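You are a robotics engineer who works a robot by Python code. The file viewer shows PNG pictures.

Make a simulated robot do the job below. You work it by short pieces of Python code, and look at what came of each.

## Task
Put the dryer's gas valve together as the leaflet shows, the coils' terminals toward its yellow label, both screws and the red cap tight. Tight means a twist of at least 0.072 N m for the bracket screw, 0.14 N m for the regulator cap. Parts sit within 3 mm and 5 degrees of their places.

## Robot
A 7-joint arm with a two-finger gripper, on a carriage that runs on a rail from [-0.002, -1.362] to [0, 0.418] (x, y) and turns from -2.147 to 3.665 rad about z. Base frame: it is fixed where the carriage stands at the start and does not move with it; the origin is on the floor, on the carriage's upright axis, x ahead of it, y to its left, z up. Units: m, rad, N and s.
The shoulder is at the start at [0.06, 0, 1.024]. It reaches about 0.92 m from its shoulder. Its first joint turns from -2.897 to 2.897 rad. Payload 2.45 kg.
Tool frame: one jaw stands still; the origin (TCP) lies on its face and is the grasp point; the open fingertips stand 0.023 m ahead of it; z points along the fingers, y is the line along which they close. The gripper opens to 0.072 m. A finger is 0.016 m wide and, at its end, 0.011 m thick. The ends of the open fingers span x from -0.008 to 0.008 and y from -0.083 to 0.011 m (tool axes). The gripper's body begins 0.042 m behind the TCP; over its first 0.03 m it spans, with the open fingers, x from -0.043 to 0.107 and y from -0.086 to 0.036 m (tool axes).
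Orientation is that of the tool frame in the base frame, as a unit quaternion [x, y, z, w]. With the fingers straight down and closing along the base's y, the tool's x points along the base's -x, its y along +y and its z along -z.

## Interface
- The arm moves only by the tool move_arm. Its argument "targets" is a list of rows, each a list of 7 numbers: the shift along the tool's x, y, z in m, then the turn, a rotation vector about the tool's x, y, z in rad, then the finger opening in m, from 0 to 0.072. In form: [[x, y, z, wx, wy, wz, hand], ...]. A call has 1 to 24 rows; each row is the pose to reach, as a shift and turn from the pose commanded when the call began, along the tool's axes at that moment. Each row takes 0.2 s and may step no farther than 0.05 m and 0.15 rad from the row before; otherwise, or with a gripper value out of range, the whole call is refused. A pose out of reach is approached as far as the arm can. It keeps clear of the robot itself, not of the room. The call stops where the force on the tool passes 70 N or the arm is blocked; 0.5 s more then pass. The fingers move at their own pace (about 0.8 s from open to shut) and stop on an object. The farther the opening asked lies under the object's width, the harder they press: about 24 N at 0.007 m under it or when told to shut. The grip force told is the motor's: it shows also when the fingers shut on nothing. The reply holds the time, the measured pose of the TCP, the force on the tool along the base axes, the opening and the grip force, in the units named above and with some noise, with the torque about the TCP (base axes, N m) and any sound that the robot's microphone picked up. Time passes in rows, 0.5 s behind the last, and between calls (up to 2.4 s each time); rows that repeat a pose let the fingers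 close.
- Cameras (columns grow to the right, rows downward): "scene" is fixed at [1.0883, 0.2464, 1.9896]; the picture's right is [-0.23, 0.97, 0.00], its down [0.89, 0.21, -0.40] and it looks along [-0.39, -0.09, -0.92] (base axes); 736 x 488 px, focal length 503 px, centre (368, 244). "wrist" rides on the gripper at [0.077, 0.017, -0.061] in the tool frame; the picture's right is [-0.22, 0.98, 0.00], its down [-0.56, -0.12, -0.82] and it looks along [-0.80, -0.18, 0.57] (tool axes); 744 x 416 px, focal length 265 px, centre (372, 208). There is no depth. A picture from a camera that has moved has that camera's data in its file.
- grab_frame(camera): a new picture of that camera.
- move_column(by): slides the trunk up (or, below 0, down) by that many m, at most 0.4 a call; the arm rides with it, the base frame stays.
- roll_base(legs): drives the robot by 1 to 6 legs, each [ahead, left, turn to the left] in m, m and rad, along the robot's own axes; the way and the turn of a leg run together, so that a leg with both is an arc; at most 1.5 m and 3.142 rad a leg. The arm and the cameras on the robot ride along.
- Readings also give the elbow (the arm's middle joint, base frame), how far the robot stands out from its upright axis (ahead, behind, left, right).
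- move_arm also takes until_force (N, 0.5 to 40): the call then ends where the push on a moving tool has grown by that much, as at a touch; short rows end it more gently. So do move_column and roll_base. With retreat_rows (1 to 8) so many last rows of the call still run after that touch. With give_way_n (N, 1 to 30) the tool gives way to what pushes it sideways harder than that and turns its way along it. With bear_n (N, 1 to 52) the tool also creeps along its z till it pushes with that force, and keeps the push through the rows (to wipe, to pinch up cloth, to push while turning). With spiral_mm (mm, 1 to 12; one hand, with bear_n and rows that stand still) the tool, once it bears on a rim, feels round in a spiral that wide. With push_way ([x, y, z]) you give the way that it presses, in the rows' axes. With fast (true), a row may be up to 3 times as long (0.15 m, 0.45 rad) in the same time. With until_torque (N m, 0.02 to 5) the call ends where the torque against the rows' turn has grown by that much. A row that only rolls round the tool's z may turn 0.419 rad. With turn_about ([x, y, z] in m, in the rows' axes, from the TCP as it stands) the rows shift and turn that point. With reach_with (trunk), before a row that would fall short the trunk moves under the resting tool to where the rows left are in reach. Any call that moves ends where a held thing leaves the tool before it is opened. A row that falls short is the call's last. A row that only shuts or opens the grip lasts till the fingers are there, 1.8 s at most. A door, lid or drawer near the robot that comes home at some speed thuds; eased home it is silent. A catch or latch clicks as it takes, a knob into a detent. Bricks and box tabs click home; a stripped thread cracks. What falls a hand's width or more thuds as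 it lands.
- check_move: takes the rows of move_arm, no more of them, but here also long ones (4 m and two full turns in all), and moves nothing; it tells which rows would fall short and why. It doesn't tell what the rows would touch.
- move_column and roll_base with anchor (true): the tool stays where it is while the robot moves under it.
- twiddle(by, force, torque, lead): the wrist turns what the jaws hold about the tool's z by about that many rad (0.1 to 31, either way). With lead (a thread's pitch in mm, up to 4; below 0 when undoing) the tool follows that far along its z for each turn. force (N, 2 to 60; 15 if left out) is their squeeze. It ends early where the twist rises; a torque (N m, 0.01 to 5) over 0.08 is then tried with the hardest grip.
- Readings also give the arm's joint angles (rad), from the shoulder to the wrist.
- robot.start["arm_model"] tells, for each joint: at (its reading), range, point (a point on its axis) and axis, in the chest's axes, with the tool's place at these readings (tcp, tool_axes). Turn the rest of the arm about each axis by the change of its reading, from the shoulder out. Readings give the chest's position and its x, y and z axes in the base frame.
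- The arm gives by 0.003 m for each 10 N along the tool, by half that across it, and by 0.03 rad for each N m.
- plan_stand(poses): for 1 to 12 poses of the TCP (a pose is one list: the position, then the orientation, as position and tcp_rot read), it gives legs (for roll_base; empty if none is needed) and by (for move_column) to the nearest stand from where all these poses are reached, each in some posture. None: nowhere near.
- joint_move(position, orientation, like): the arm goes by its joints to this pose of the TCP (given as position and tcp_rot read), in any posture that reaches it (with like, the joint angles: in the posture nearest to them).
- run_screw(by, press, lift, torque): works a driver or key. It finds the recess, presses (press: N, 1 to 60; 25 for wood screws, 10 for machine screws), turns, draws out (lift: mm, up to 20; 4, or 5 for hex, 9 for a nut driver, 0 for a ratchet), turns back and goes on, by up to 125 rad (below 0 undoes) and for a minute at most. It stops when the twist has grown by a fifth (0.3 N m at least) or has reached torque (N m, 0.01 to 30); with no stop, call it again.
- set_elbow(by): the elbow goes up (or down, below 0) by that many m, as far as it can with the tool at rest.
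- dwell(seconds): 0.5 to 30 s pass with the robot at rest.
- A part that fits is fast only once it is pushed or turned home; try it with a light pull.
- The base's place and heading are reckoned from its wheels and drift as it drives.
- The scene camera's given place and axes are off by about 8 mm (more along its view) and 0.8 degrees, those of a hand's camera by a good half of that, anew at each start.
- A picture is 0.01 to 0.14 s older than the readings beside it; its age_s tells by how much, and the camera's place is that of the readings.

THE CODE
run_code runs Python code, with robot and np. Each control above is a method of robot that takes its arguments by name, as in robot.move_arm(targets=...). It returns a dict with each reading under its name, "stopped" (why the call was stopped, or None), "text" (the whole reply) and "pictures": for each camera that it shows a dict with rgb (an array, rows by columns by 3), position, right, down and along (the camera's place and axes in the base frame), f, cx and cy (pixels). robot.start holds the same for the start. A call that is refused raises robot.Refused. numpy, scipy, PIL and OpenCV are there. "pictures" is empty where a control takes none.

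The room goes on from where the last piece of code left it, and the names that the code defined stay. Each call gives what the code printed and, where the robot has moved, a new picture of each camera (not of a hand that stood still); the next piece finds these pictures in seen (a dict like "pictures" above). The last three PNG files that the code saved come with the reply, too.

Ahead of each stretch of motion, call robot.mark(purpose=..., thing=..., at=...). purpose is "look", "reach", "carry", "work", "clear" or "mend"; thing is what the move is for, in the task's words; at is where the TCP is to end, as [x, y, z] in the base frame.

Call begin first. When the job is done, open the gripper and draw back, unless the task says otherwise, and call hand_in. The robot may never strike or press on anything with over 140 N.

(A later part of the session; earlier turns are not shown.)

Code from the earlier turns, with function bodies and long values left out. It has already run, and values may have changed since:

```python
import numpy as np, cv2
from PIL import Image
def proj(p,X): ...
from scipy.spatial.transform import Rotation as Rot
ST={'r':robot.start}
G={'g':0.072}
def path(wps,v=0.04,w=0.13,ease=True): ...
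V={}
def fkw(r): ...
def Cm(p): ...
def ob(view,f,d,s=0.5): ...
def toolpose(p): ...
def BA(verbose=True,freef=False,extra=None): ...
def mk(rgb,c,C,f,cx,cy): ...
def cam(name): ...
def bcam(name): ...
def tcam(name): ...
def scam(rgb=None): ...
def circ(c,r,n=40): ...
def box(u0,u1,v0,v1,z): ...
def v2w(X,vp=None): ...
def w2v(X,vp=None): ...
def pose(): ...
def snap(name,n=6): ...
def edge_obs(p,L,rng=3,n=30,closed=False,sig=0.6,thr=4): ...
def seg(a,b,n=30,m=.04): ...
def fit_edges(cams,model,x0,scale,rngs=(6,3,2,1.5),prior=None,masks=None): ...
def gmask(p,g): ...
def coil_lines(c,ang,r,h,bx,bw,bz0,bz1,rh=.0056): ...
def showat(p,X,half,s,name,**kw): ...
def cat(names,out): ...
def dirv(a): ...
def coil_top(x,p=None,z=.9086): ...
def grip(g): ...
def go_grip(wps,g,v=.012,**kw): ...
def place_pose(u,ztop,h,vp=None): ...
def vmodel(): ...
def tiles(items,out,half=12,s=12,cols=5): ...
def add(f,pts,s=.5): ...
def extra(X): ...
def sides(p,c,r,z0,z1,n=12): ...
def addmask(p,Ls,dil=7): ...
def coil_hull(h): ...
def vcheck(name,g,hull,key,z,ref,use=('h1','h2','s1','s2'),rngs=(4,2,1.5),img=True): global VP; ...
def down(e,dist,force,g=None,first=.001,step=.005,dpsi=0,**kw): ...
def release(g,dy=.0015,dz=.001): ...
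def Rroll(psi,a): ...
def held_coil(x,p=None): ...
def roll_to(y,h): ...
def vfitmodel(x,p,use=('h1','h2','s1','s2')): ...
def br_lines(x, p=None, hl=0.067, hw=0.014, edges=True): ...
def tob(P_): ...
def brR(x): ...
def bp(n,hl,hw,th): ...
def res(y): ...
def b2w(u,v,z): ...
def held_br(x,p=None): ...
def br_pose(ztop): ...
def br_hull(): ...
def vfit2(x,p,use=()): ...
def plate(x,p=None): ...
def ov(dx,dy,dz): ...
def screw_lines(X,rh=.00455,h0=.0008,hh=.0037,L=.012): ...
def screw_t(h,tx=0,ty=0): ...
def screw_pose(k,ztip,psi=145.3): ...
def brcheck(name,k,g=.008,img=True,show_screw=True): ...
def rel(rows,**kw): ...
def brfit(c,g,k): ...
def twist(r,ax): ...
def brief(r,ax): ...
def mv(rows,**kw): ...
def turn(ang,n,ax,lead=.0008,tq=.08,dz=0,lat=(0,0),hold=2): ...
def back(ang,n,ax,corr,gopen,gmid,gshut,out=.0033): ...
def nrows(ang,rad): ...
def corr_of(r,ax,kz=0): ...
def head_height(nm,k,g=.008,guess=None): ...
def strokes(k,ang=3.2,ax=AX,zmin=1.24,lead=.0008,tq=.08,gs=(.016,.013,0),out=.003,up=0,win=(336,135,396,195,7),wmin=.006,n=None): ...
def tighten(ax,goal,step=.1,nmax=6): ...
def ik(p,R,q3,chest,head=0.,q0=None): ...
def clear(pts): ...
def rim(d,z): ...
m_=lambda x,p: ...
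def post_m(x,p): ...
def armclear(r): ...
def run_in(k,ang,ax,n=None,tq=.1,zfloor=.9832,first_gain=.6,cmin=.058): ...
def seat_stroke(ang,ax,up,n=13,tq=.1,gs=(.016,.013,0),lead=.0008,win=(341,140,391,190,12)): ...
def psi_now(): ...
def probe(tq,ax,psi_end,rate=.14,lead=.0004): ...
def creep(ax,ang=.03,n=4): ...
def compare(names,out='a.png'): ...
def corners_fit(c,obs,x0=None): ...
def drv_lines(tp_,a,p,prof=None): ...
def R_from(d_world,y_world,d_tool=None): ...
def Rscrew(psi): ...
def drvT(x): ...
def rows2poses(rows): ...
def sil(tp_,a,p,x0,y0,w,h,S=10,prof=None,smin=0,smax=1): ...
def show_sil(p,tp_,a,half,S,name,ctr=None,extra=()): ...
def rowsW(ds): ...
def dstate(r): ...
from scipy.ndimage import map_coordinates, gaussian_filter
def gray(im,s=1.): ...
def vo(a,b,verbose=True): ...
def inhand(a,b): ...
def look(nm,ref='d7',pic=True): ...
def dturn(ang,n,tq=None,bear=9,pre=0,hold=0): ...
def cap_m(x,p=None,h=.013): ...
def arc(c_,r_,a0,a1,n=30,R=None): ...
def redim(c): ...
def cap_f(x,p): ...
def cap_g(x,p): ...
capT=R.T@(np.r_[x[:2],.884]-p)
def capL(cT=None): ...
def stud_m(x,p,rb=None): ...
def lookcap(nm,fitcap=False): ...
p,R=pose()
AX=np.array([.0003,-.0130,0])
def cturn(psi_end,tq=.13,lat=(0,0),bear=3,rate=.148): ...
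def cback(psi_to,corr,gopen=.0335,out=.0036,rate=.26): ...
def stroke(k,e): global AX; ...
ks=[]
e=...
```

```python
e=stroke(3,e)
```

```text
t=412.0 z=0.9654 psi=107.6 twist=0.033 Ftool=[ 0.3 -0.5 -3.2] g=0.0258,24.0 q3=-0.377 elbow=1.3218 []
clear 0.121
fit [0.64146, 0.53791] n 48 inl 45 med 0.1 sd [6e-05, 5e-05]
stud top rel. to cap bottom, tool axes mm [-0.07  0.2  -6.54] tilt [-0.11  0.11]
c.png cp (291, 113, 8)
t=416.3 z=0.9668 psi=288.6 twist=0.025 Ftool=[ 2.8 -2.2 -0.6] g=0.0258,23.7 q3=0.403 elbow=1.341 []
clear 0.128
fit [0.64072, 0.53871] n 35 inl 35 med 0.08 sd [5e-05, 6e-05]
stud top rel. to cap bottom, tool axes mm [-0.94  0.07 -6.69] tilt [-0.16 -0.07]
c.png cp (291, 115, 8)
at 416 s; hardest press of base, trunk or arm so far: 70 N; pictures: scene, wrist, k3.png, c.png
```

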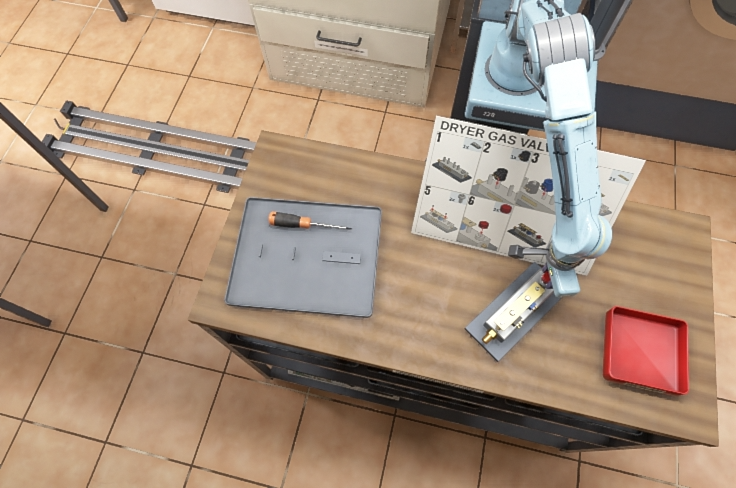

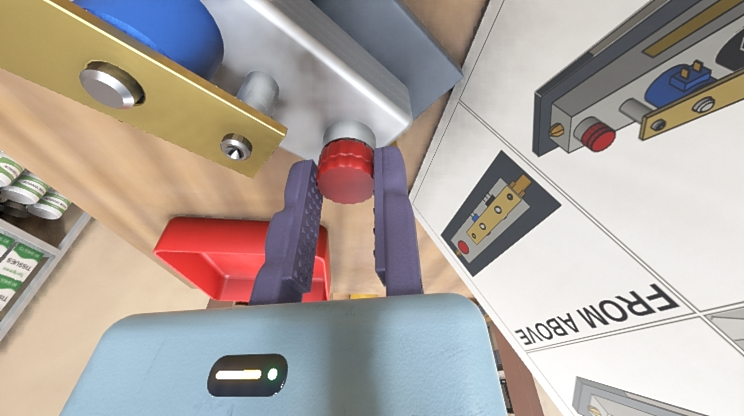

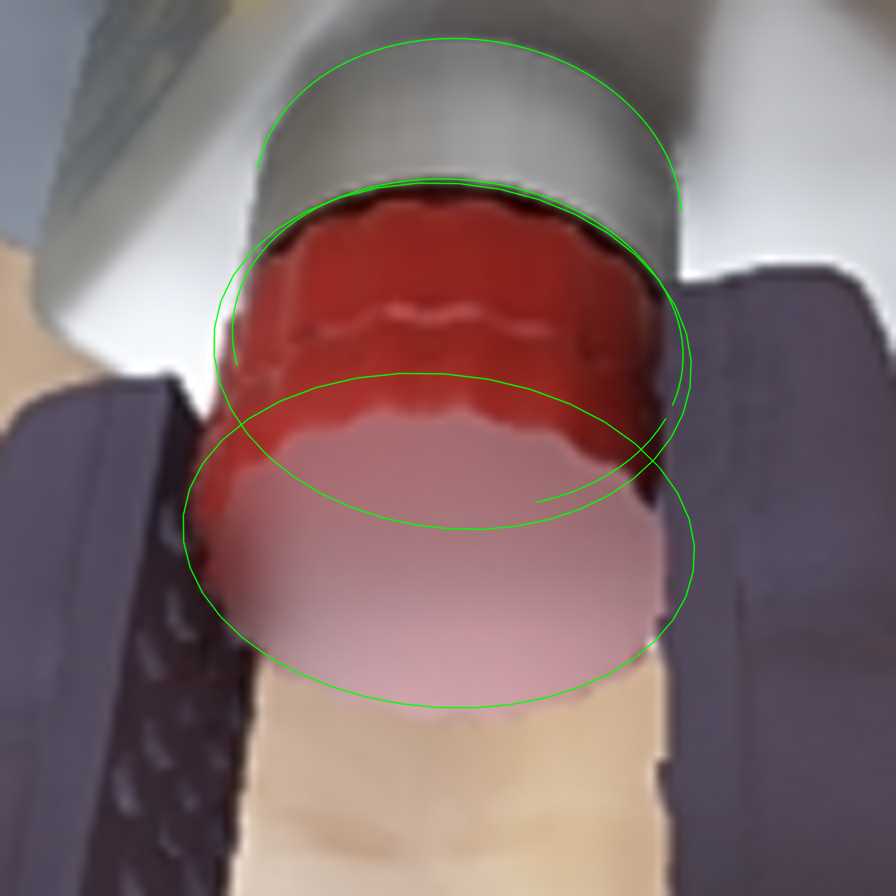

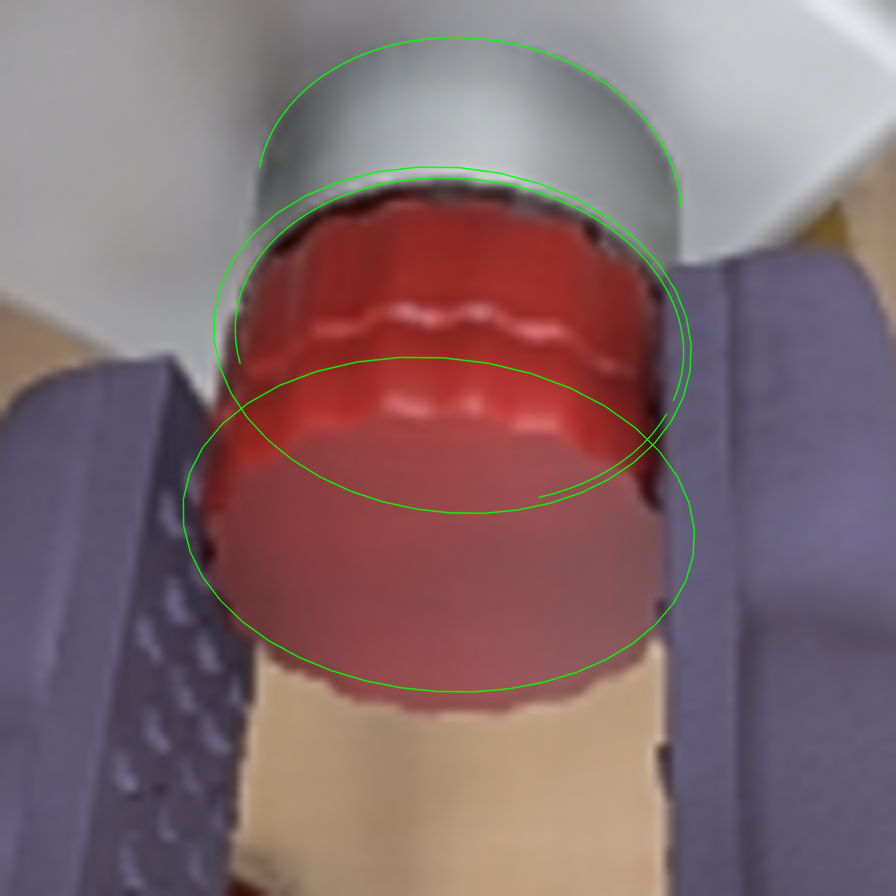

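```python
def stroke(k,e,tq=.11,rate=.133):
    global AX
    AX=np.array([capT[0]+e[0],-.0130,0])
    _,F=twist(ST['r'],AX)
    r=cturn(108,lat=np.clip(F[:2]*.00012,-.0005,.0005),tq=tq,rate=rate); m,F=twist(r,AX); e=lookcap(f'k{k}a')
    if r['stopped'] or np.hypot(*F[:2])>8 or m>.1 or 'crack' in r['text']: return None
    r=cback(288,[np.clip(F[0]*.0001,-.0005,.0005),np.clip(F[1]*.0001,-.0005,.0005),-.0003]); m,F=twist(r,AX)
    if r['stopped'] or np.hypot(*F[:2])>8: return None
    return lookcap(f'k{k}b')
e=stroke(4,e)
```

```text
t=423.6 z=0.9644 psi=107.5 twist=0.034 Ftool=[-3.5  1.1 -2.8] g=0.0258,23.8 q3=-0.377 elbow=1.3237 []
clear 0.1201
fit [0.64089, 0.53802] n 39 inl 37 med 0.11 sd [7e-05, 6e-05]
stud top rel. to cap bottom, tool axes mm [-0.93  0.3  -8.06] tilt [ 0.15 -0.  ]
c.png cp (292, 117, 8)
t=428.4 z=0.9635 psi=288.3 twist=0.030 Ftool=[ 0.9  2.7 -0.6] g=0.0258,24.1 q3=0.403 elbow=1.3403 []
clear 0.1268
fit [0.64066, 0.53831] n 42 inl 42 med 0.12 sd [6e-05, 6e-05]
stud top rel. to cap bottom, tool axes mm [-0.39  0.39 -9.26] tilt [-0.16  0.  ]
c.png cp (291, 118, 8)
at 428 s; hardest press of base, trunk or arm so far: 70 N; pictures: scene, wrist, c.png
```

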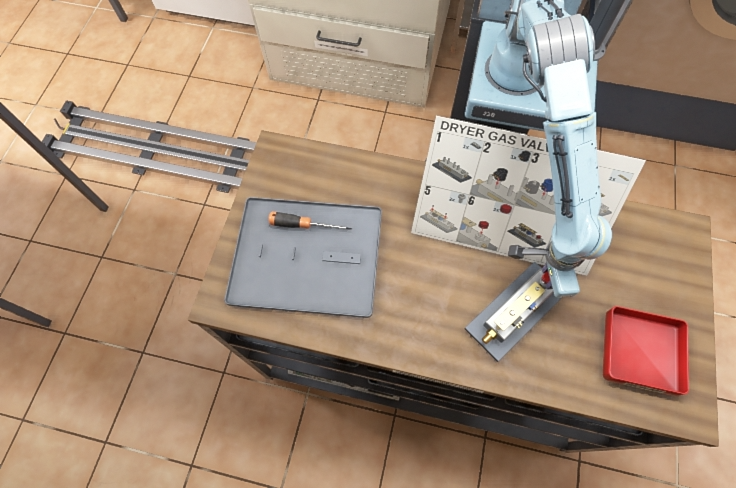

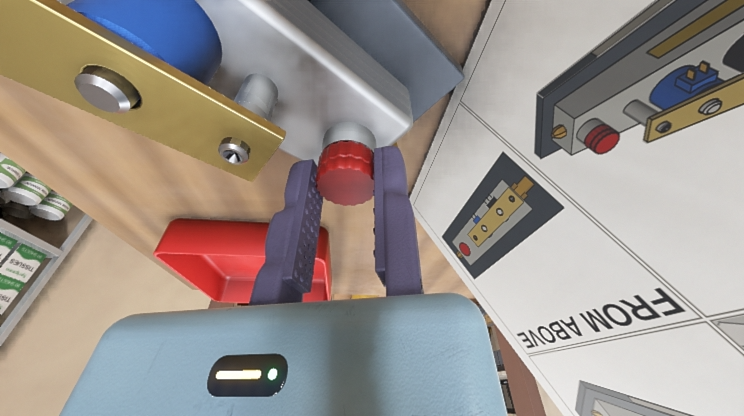

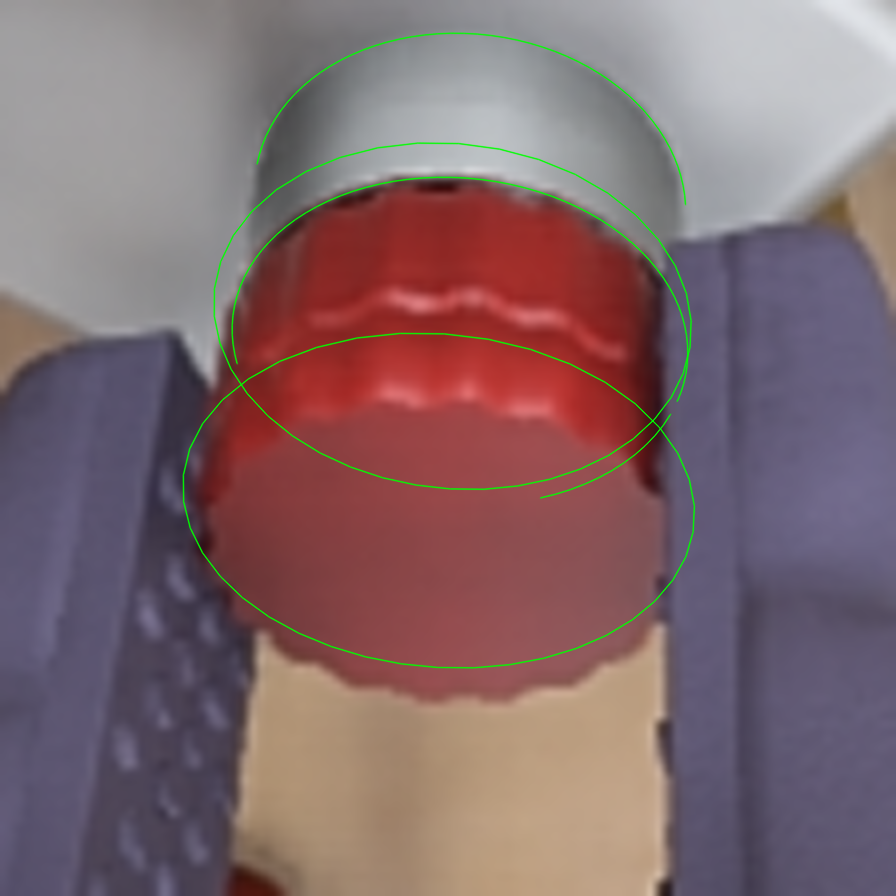

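```python
AX=np.array([capT[0]+e[0],-.0130,0])
r=turn(2.4,24,AX,lead=.0012,tq=.10,lat=(.0001,.0003),hold=0); brief(r,AX)
e=lookcap('k5a')
```

```text
t=434.5 z=0.9646 psi=150.7 twist=-0.022 Ftool=[-0.9 -1.1  0.2] g=0.0258,24.1 q3=-0.176 elbow=1.331 []
fit [0.64048, 0.53812] n 43 inl 43 med 0.1 sd [5e-05, 5e-05]
stud top rel. to cap bottom, tool axes mm [-1.33  0.05 -8.43] tilt [-0.12  0.24]
c.png cp (291, 119, 8)
at 435 s; hardest press of base, trunk or arm so far: 70 N; pictures: scene, wrist, c.png
```

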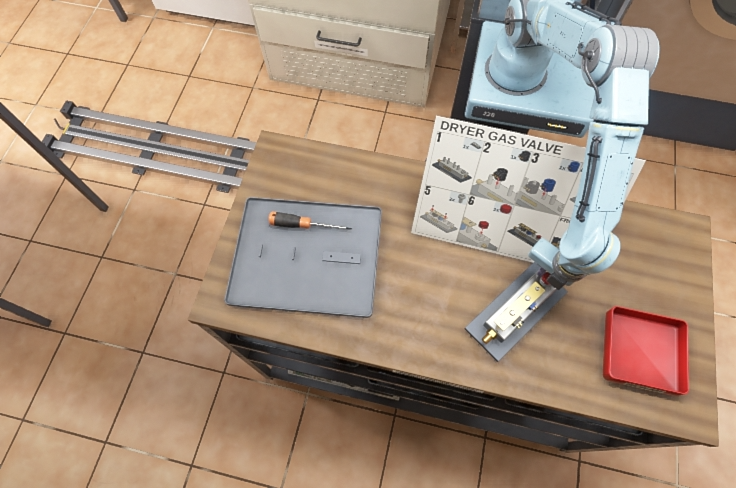

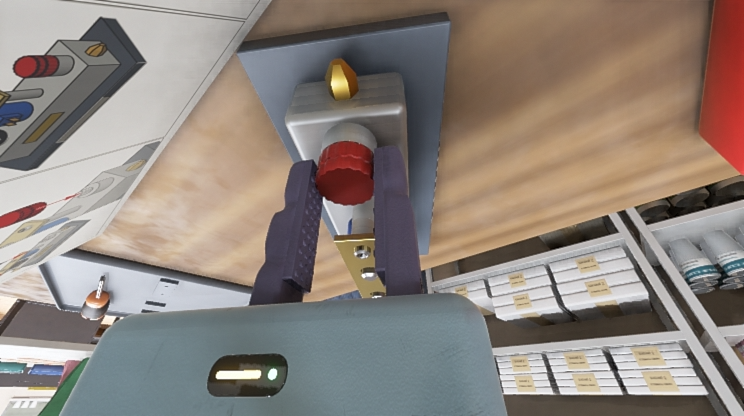

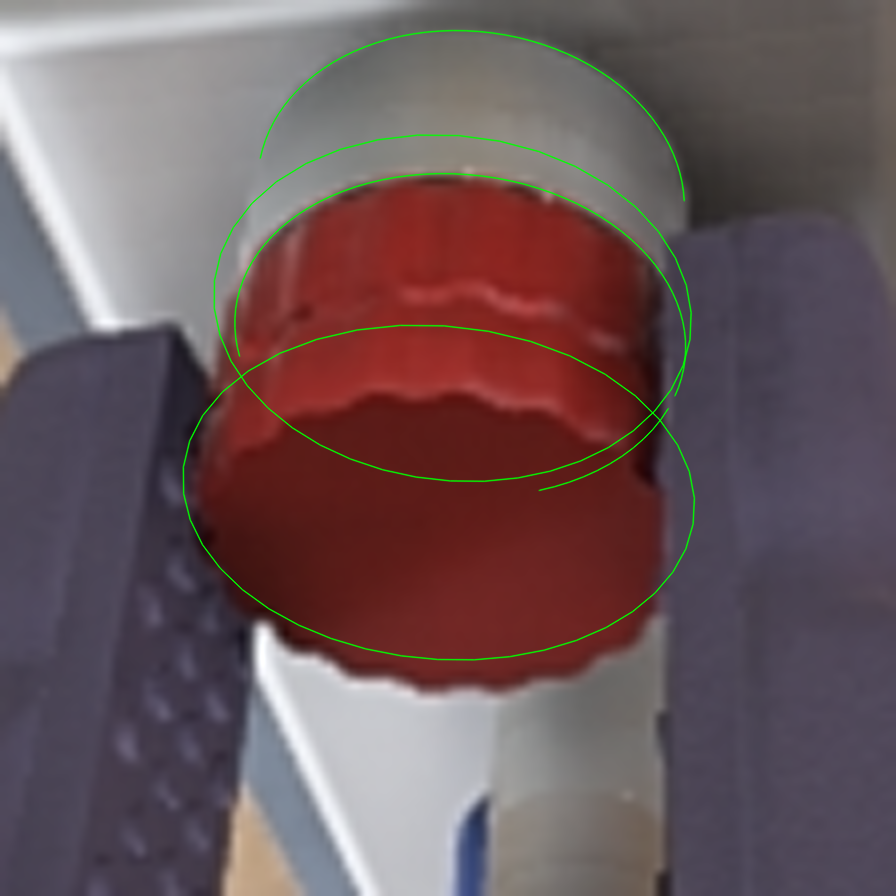

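```python
r=turn(.78,8,AX,lead=.001,tq=.13,hold=0); m,F=brief(r,AX); print(armclear(r))
e=lookcap('k5b')
if not r['stopped'] and m<.08:
    r=cback(250,[-.0004,0,-.0012]); e=lookcap('k5c')
```

```text
t=437.6 z=0.9635 psi=117.3 twist=-0.123 Ftool=[-1.8 -0.9  0.2] g=0.0255,23.8 q3=-0.328 elbow=1.3229 ['stopped in row 8: the torque grew by the amount asked; the commanded pose is now the measured one']
0.1205
fit [0.64066, 0.53821] n 37 inl 36 med 0.1 sd [8e-05, 5e-05]
stud top rel. to cap bottom, tool axes mm [-0.87  0.53 -9.87] tilt [-0.07 -0.15]
c.png cp (292, 120, 8)
at 438 s; hardest press of base, trunk or arm so far: 70 N; pictures: scene, wrist, c.png
```

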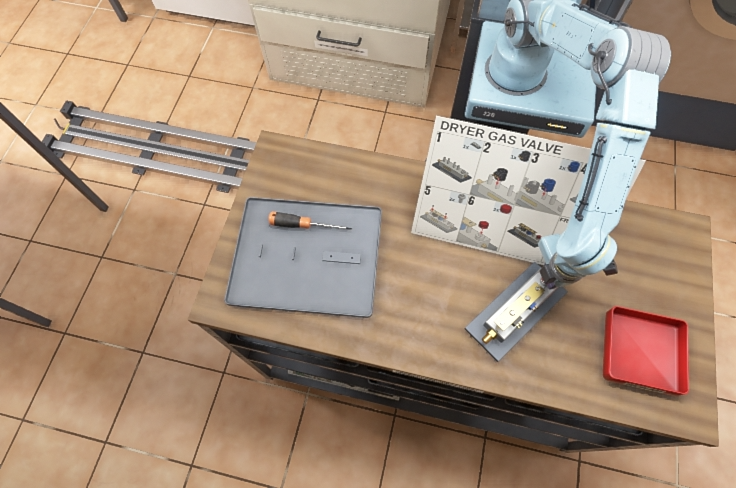

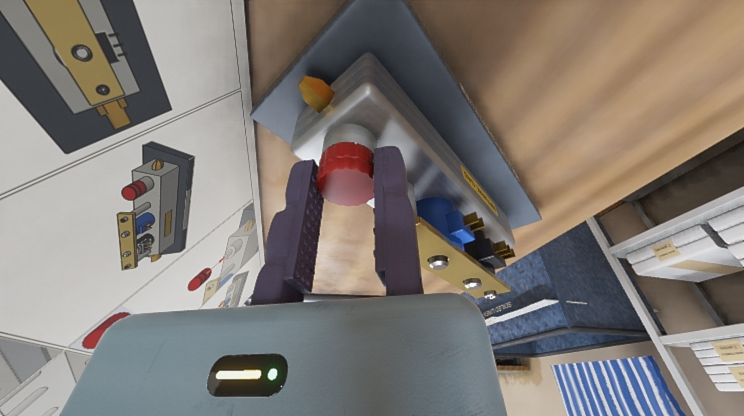

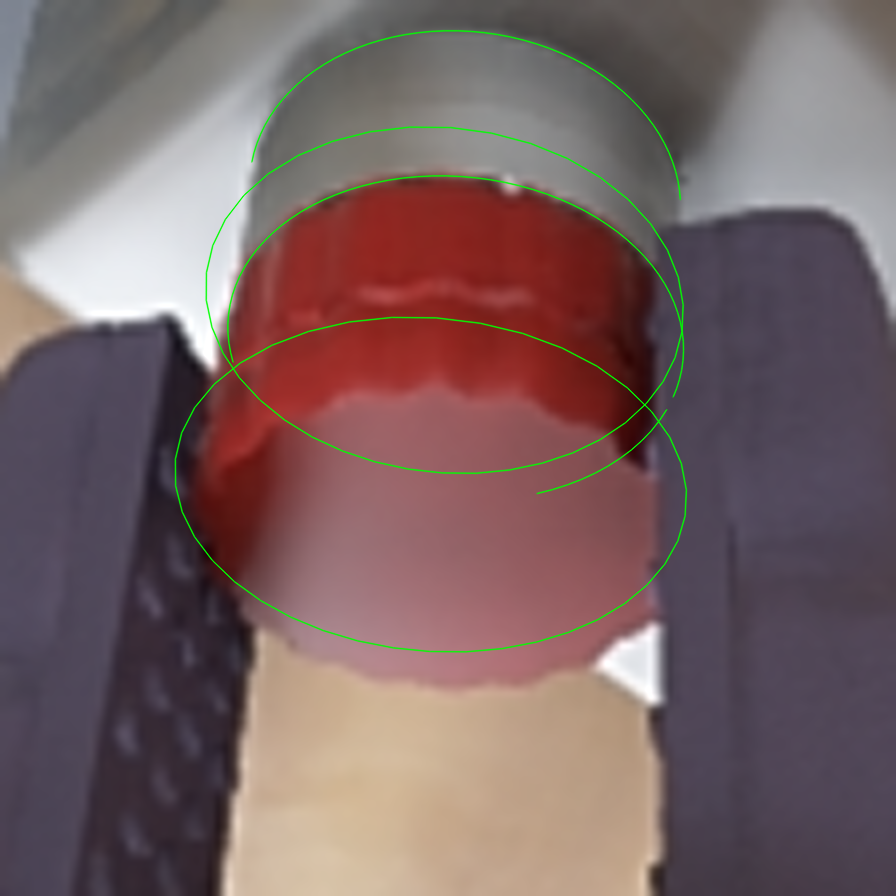

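```python
r=cback(160,[-.0004,0,-.0016]); e=lookcap('k6a')
AX=np.array([capT[0]+e[0],-.0130,0])
import shutil; shutil.copy('c.png','a.png')
m=creep(AX,.10,5)
e=lookcap('k6b'); cat(['a.png','c.png'],'d.png')
```

```text
t=440.0 z=0.9647 psi=159.7 twist=0.036 Ftool=[2.  0.8 0.5] g=0.0259,23.9 q3=-0.129 elbow=1.3359 []
clear 0.1253
fit [0.64114, 0.53772] n 45 inl 45 med 0.1 sd [5e-05, 5e-05]
stud top rel. to cap bottom, tool axes mm [-1.13  0.22 -7.47] tilt [-0.07 -0.18]
c.png cp (292, 117, 8)
t=441.3 z=0.9651 psi=154.5 twist=0.151 Ftool=[0.9 0.5 0.2] g=0.0259,24.0 q3=-0.157 elbow=1.3351 []
fit [0.64119, 0.53824] n 44 inl 44 med 0.09 sd [5e-05, 5e-05]
stud top rel. to cap bottom, tool axes mm [-0.93  0.24 -7.64] tilt [ 0.13 -0.06]
c.png cp (292, 117, 8)
at 441 s; hardest press of base, trunk or arm so far: 70 N; pictures: scene, wrist, d.png
```

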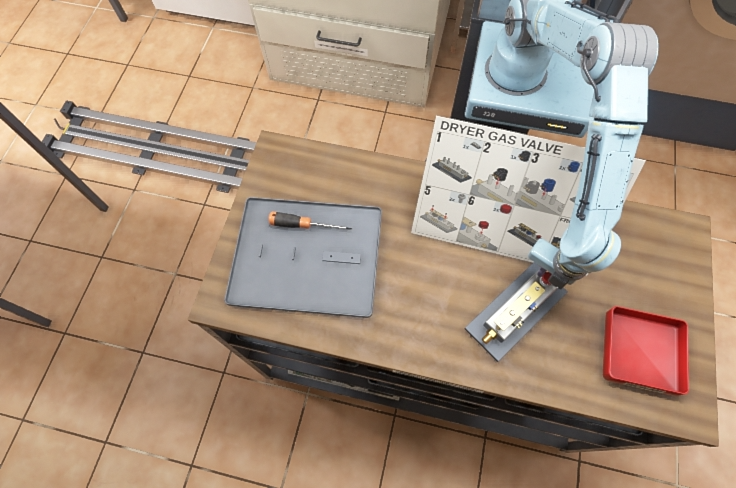

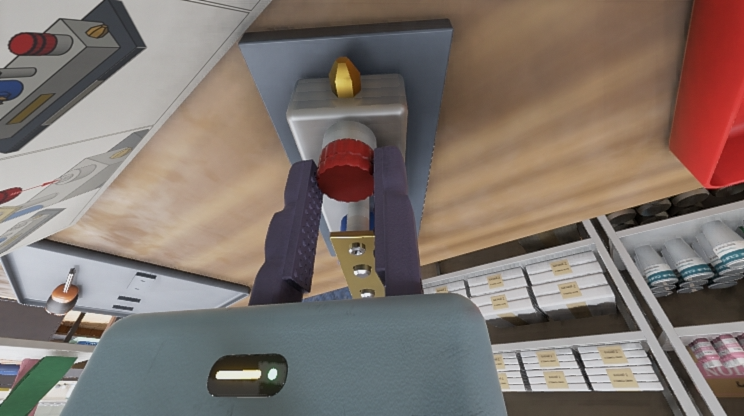

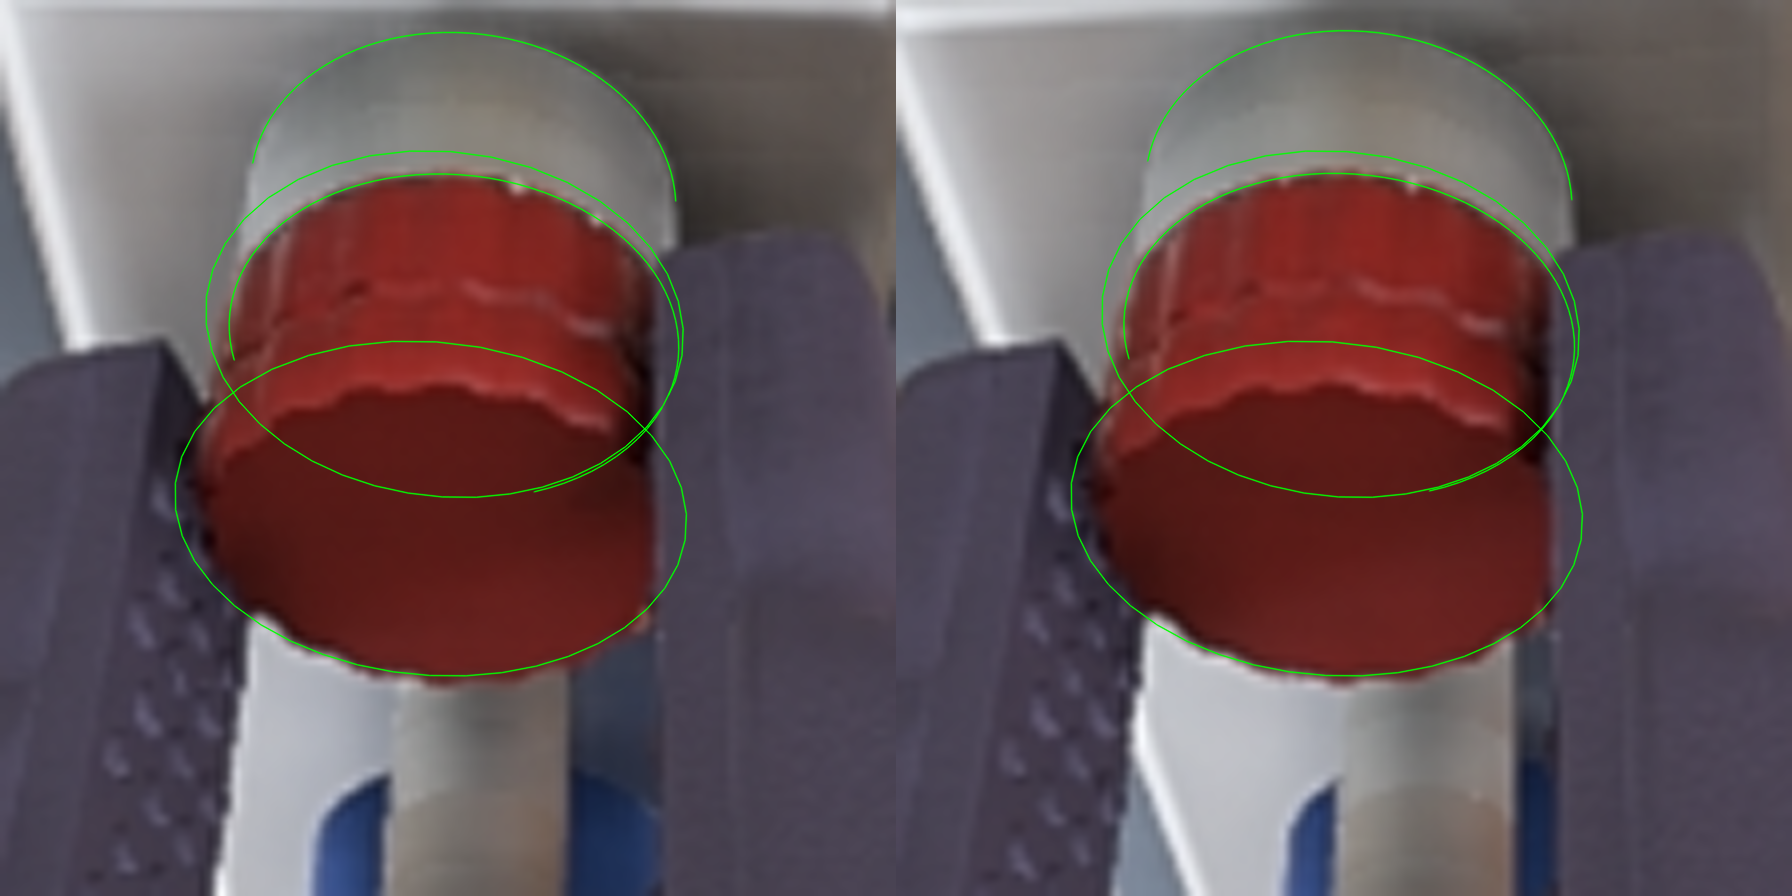

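```python
m=creep(AX,.05,3)
shutil.copy('d.png','a.png'); e=lookcap('k6c')
```

```text
t=442.2 z=0.9651 psi=151.4 twist=0.156 Ftool=[-0.3  0.1 -0.1] g=0.0259,24.1 q3=-0.171 elbow=1.3334 []
fit [0.63947, 0.53801] n 25 inl 16 med 0.31 sd [0.00014, 0.00014]
stud top rel. to cap bottom, tool axes mm [ 0.9  -0.3  -7.17] tilt [ 0.12 -0.1 ]
c.png cp (289, 113, 8)
at 442 s; hardest press of base, trunk or arm so far: 70 N; pictures: scene, wrist, a.png, c.png
```

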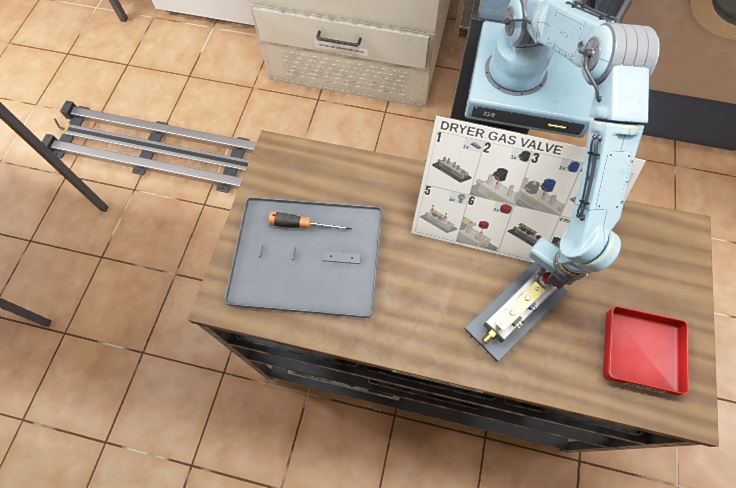

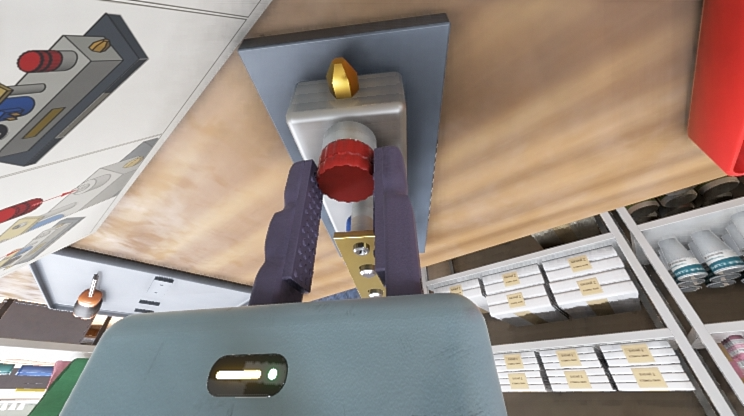

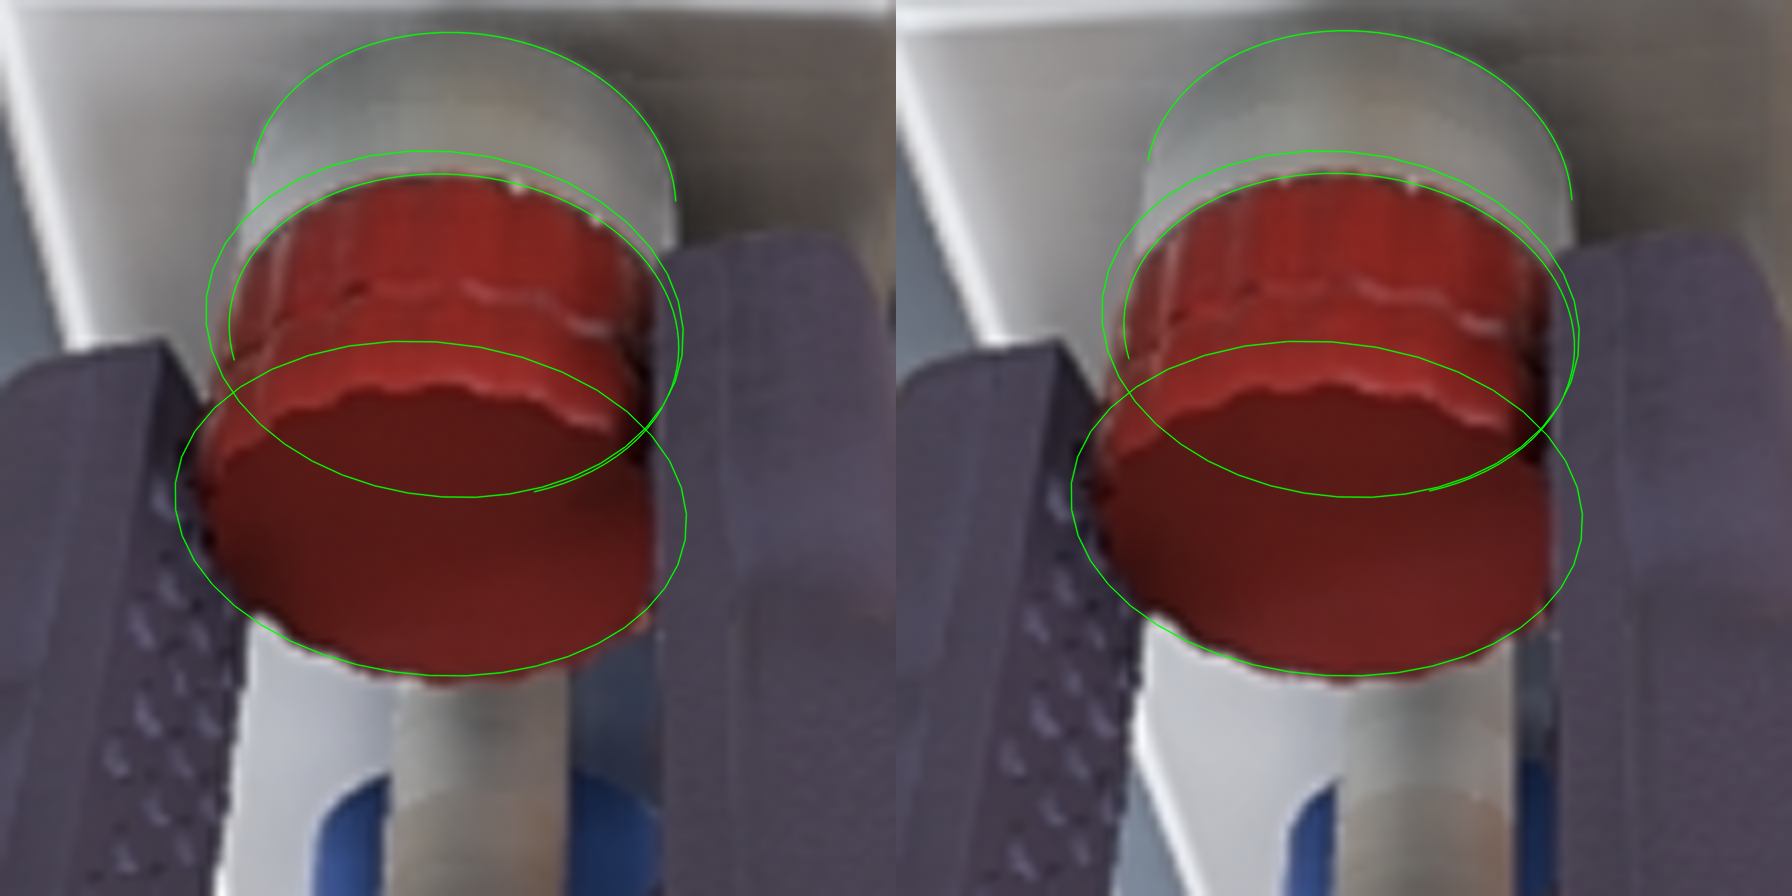

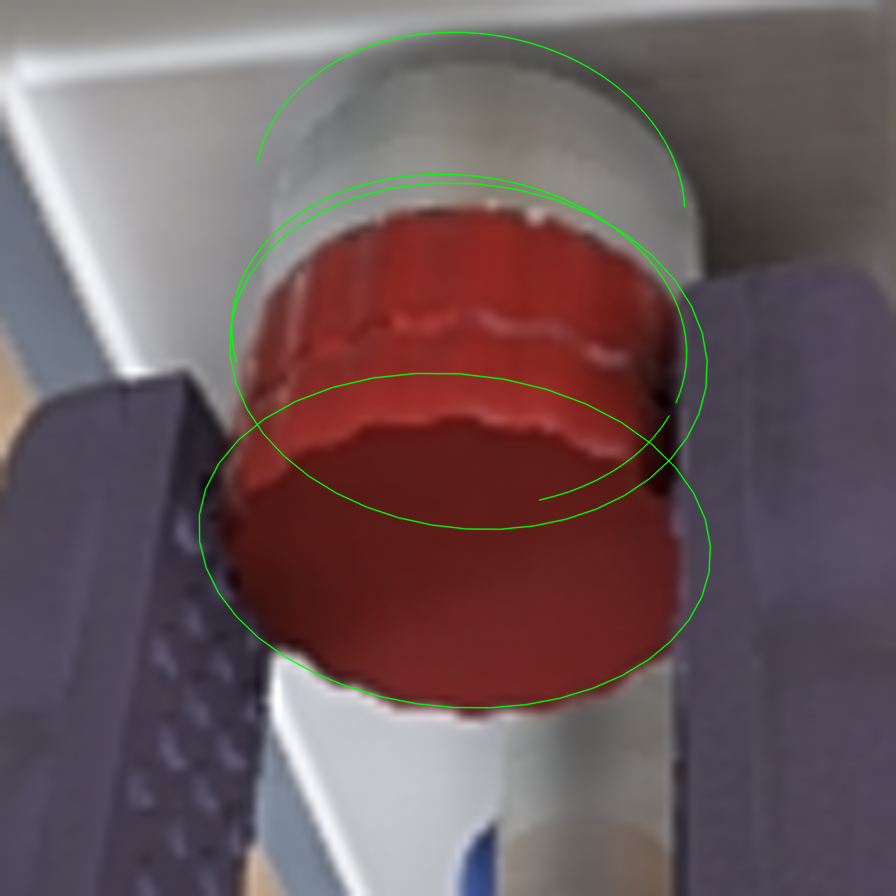

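```python
def knurl(nm,c0=None,dbg=None):
    t=tcam(nm); im=t['rgb'].astype(float)
    red=(im[...,0]-.5*im[...,1]-.5*im[...,2])/(im.sum(2)+30)
    G_=im[...,1]
    z=capT[2]-.0145; cx,cy=(-.0005,-.0131) if c0 is None else c0
    th=np.radians(np.linspace(135,250,231)); rr=np.linspace(.0105,.0165,121)
    P_=np.stack([cx+rr[None]*np.cos(th)[:,None],cy+rr[None]*np.sin(th)[:,None],np.full((len(th),len(rr)),z)],-1); uv=proj(t,P_)
    U=np.stack([map_coordinates(im[...,k],[uv[...,1],uv[...,0]],order=3) for k in range(3)],-1)
    g=np.linalg.norm(np.gradient(gaussian_filter(U,(1,1.5,0)),axis=1),axis=2); w=g**4; re=(w*rr).sum(1)/w.sum(1)
    best=[]
    for N in (16,18,20):
        A=np.stack([np.ones_like(th),np.cos(th),np.sin(th),np.cos(2*th),np.sin(2*th),np.cos(N*th),np.sin(N*th)],1); co=np.linalg.lstsq(A,re,rcond=None)[0]
        best.append((N,round(np.hypot(*co[-2:])*1000,2),round(((np.degrees(np.arctan2(co[-1],co[-2]))/N-190+180/N)%(360/N))-180/N,1)))
    R=toolpose(V[nm])[1]; print(nm,'psi',round(np.degrees(np.arctan2(R[1,0],R[0,0]))%360,1),best)
    return np.clip(U,0,255).astype(np.uint8).transpose(1,0,2)
Us=[knurl(n) for n in ('k5a','k5b','k6a','k6b','k6c')]
Image.fromarray(cv2.resize(np.vstack(Us),None,fx=4,fy=1.5)).save('a.png')
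```

```text
k5a psi 150.7 [(16, np.float64(0.12), np.float64(2.7)), (18, np.float64(0.07), np.float64(-7.4)), (20, np.float64(0.28), np.float64(-6.4))]
k5b psi 117.3 [(16, np.float64(0.12), np.float64(-1.1)), (18, np.float64(0.15), np.float64(-8.4)), (20, np.float64(0.14), np.float64(7.8))]
k6a psi 159.8 [(16, np.float64(0.1), np.float64(3.8)), (18, np.float64(0.23), np.float64(9.4)), (20, np.float64(0.19), np.float64(7.3))]
k6b psi 154.5 [(16, np.float64(0.14), np.float64(7.9)), (18, np.float64(0.23), np.float64(7.7)), (20, np.float64(0.15), np.float64(4.3))]
k6c psi 151.5 [(16, np.float64(0.13), np.float64(5.3)), (18, np.float64(0.13), np.float64(5.8)), (20, np.float64(0.2), np.float64(4.3))]
at 442 s; hardest press of base, trunk or arm so far: 70 N; pictures: a.png
```

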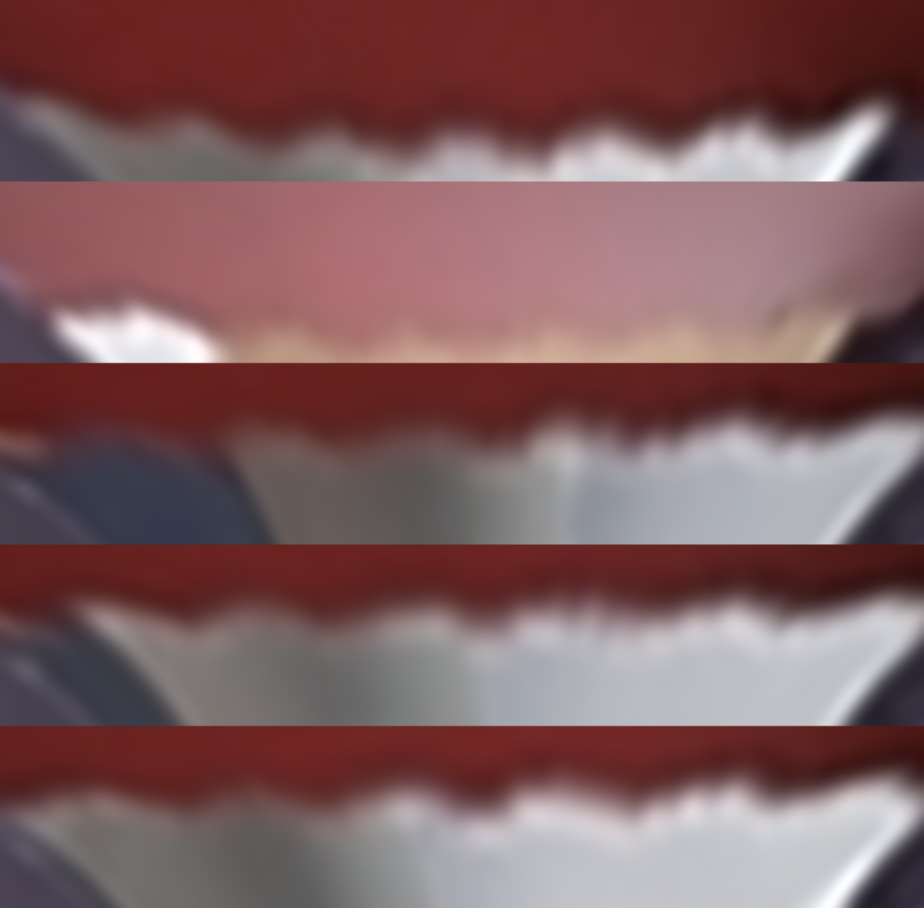

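```python
m=creep(AX,.15,4)
snap('k6d'); Us=[knurl(n) for n in ('k6a','k6b','k6c','k6d')]
Image.fromarray(cv2.resize(np.vstack(Us),None,fx=4,fy=1.5)).save('a.png')
```

```text
t=443.4 z=0.9654 psi=142.9 twist=-0.011 Ftool=[ 0.7 -0.6 -2.4] g=0.0256,24.0 q3=-0.211 elbow=1.3292 []
k6a psi 159.8 [(16, np.float64(0.1), np.float64(3.8)), (18, np.float64(0.23), np.float64(9.4)), (20, np.float64(0.19), np.float64(7.3))]
k6b psi 154.5 [(16, np.float64(0.14), np.float64(7.9)), (18, np.float64(0.23), np.float64(7.7)), (20, np.float64(0.15), np.float64(4.3))]
k6c psi 151.5 [(16, np.float64(0.13), np.float64(5.3)), (18, np.float64(0.13), np.float64(5.8)), (20, np.float64(0.2), np.float64(4.3))]
k6d psi 142.8 [(16, np.float64(0.12), np.float64(4.2)), (18, np.float64(0.3), np.float64(-6.1)), (20, np.float64(0.35), np.float64(-4.2))]
at 443 s; hardest press of base, trunk or arm so far: 70 N; pictures: scene, wrist, a.png
```

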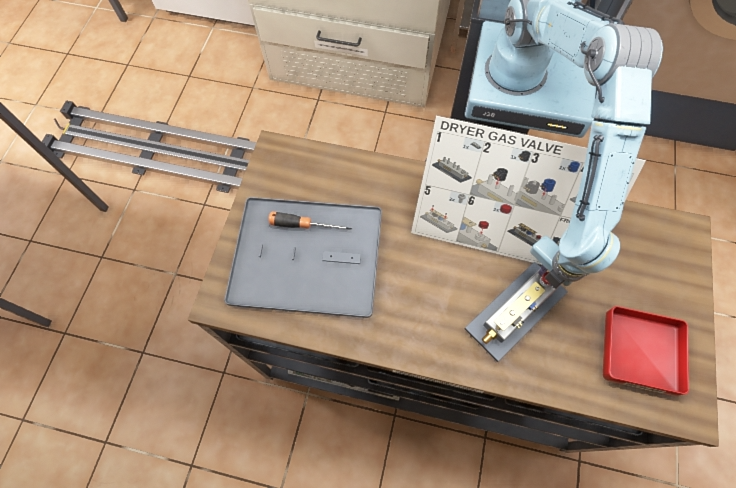

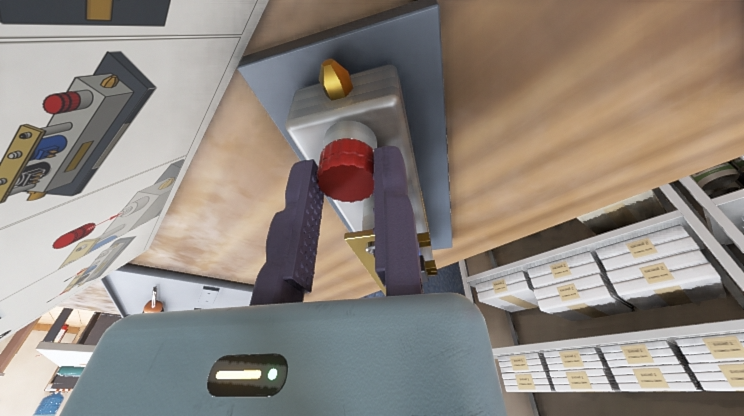

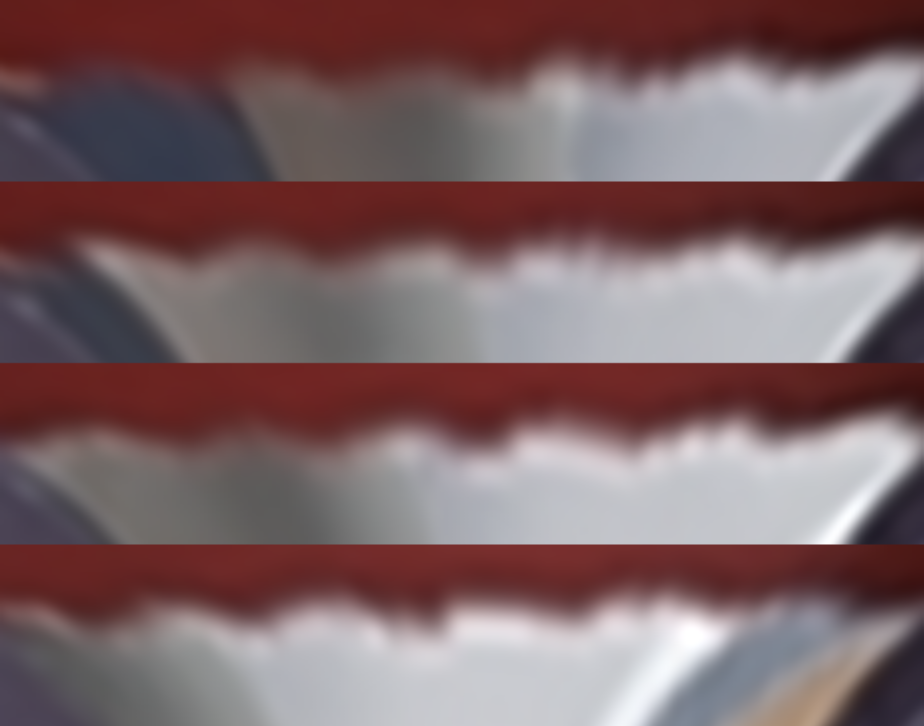

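```python
m=creep(AX,.17,6)
snap('k6e'); Us=[knurl(n) for n in ('k6c','k6d','k6e')]
Image.fromarray(cv2.resize(np.vstack(Us),None,fx=4,fy=1.5)).save('a.png')
```

```text
t=444.9 z=0.9653 psi=133.3 twist=0.208 Ftool=[-0.1 -0.1 -0.3] g=0.0256,23.5 q3=-0.253 elbow=1.3308 []
k6c psi 151.5 [(16, np.float64(0.13), np.float64(5.3)), (18, np.float64(0.13), np.float64(5.8)), (20, np.float64(0.2), np.float64(4.3))]
k6d psi 142.8 [(16, np.float64(0.12), np.float64(4.2)), (18, np.float64(0.3), np.float64(-6.1)), (20, np.float64(0.35), np.float64(-4.2))]
k6e psi 133.4 [(16, np.float64(0.13), np.float64(4.2)), (18, np.float64(0.49), np.float64(-8.7)), (20, np.float64(0.38), np.float64(-6.8))]
at 445 s; hardest press of base, trunk or arm so far: 70 N; pictures: scene, wrist, a.png
```

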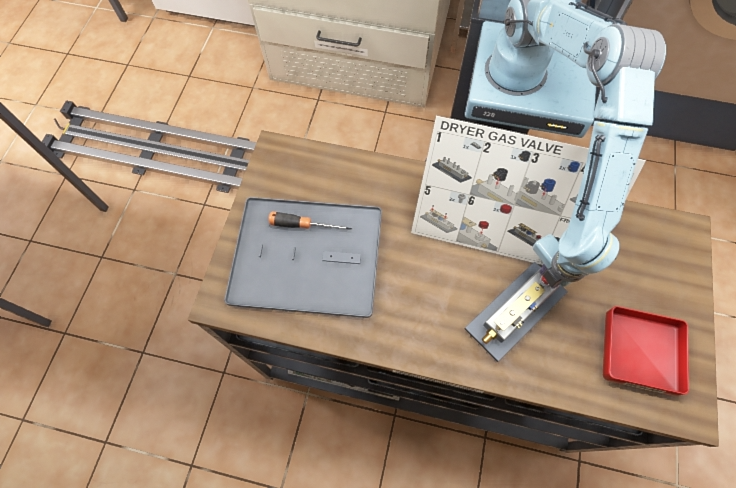

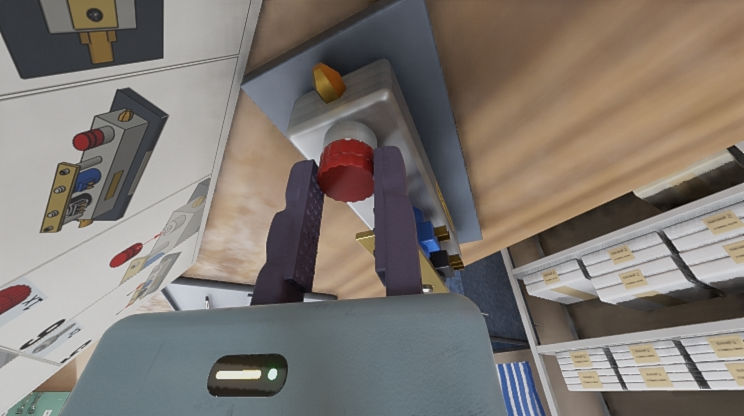

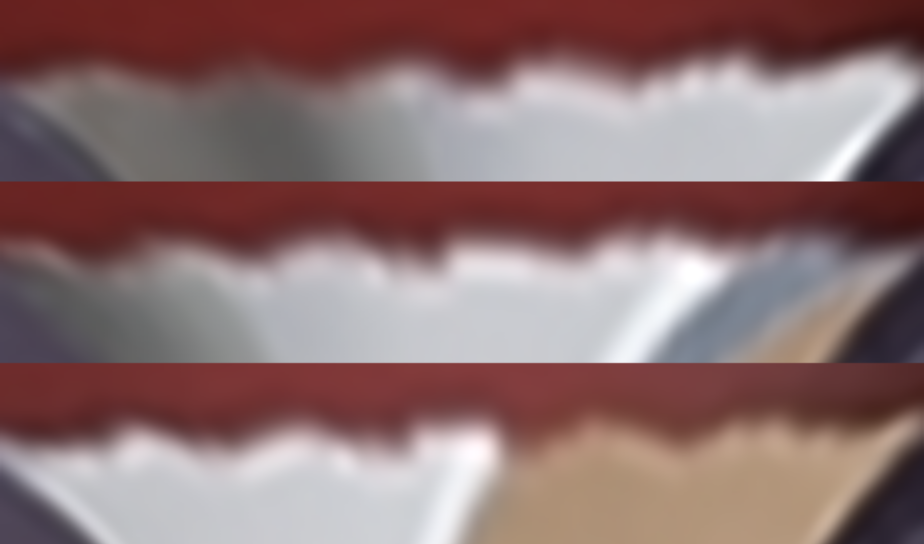

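```python
m=creep(AX,.07,3)
snap('k6f'); Us=[knurl(n) for n in ('k6d','k6e','k6f')]
Image.fromarray(cv2.resize(np.vstack(Us),None,fx=4,fy=1.5)).save('a.png')
```

```text
t=445.8 z=0.9659 psi=129.4 twist=0.251 Ftool=[-0.1 -3.   0.1] g=0.0256,23.6 q3=-0.274 elbow=1.328 []
k6d psi 142.8 [(16, np.float64(0.12), np.float64(4.2)), (18, np.float64(0.3), np.float64(-6.1)), (20, np.float64(0.35), np.float64(-4.2))]
k6e psi 133.4 [(16, np.float64(0.13), np.float64(4.2)), (18, np.float64(0.49), np.float64(-8.7)), (20, np.float64(0.38), np.float64(-6.8))]
k6f psi 129.4 [(16, np.float64(0.18), np.float64(5.0)), (18, np.float64(0.52), np.float64(-9.2)), (20, np.float64(0.39), np.float64(-6.5))]
at 446 s; hardest press of base, trunk or arm so far: 70 N; pictures: scene, wrist, a.png
```

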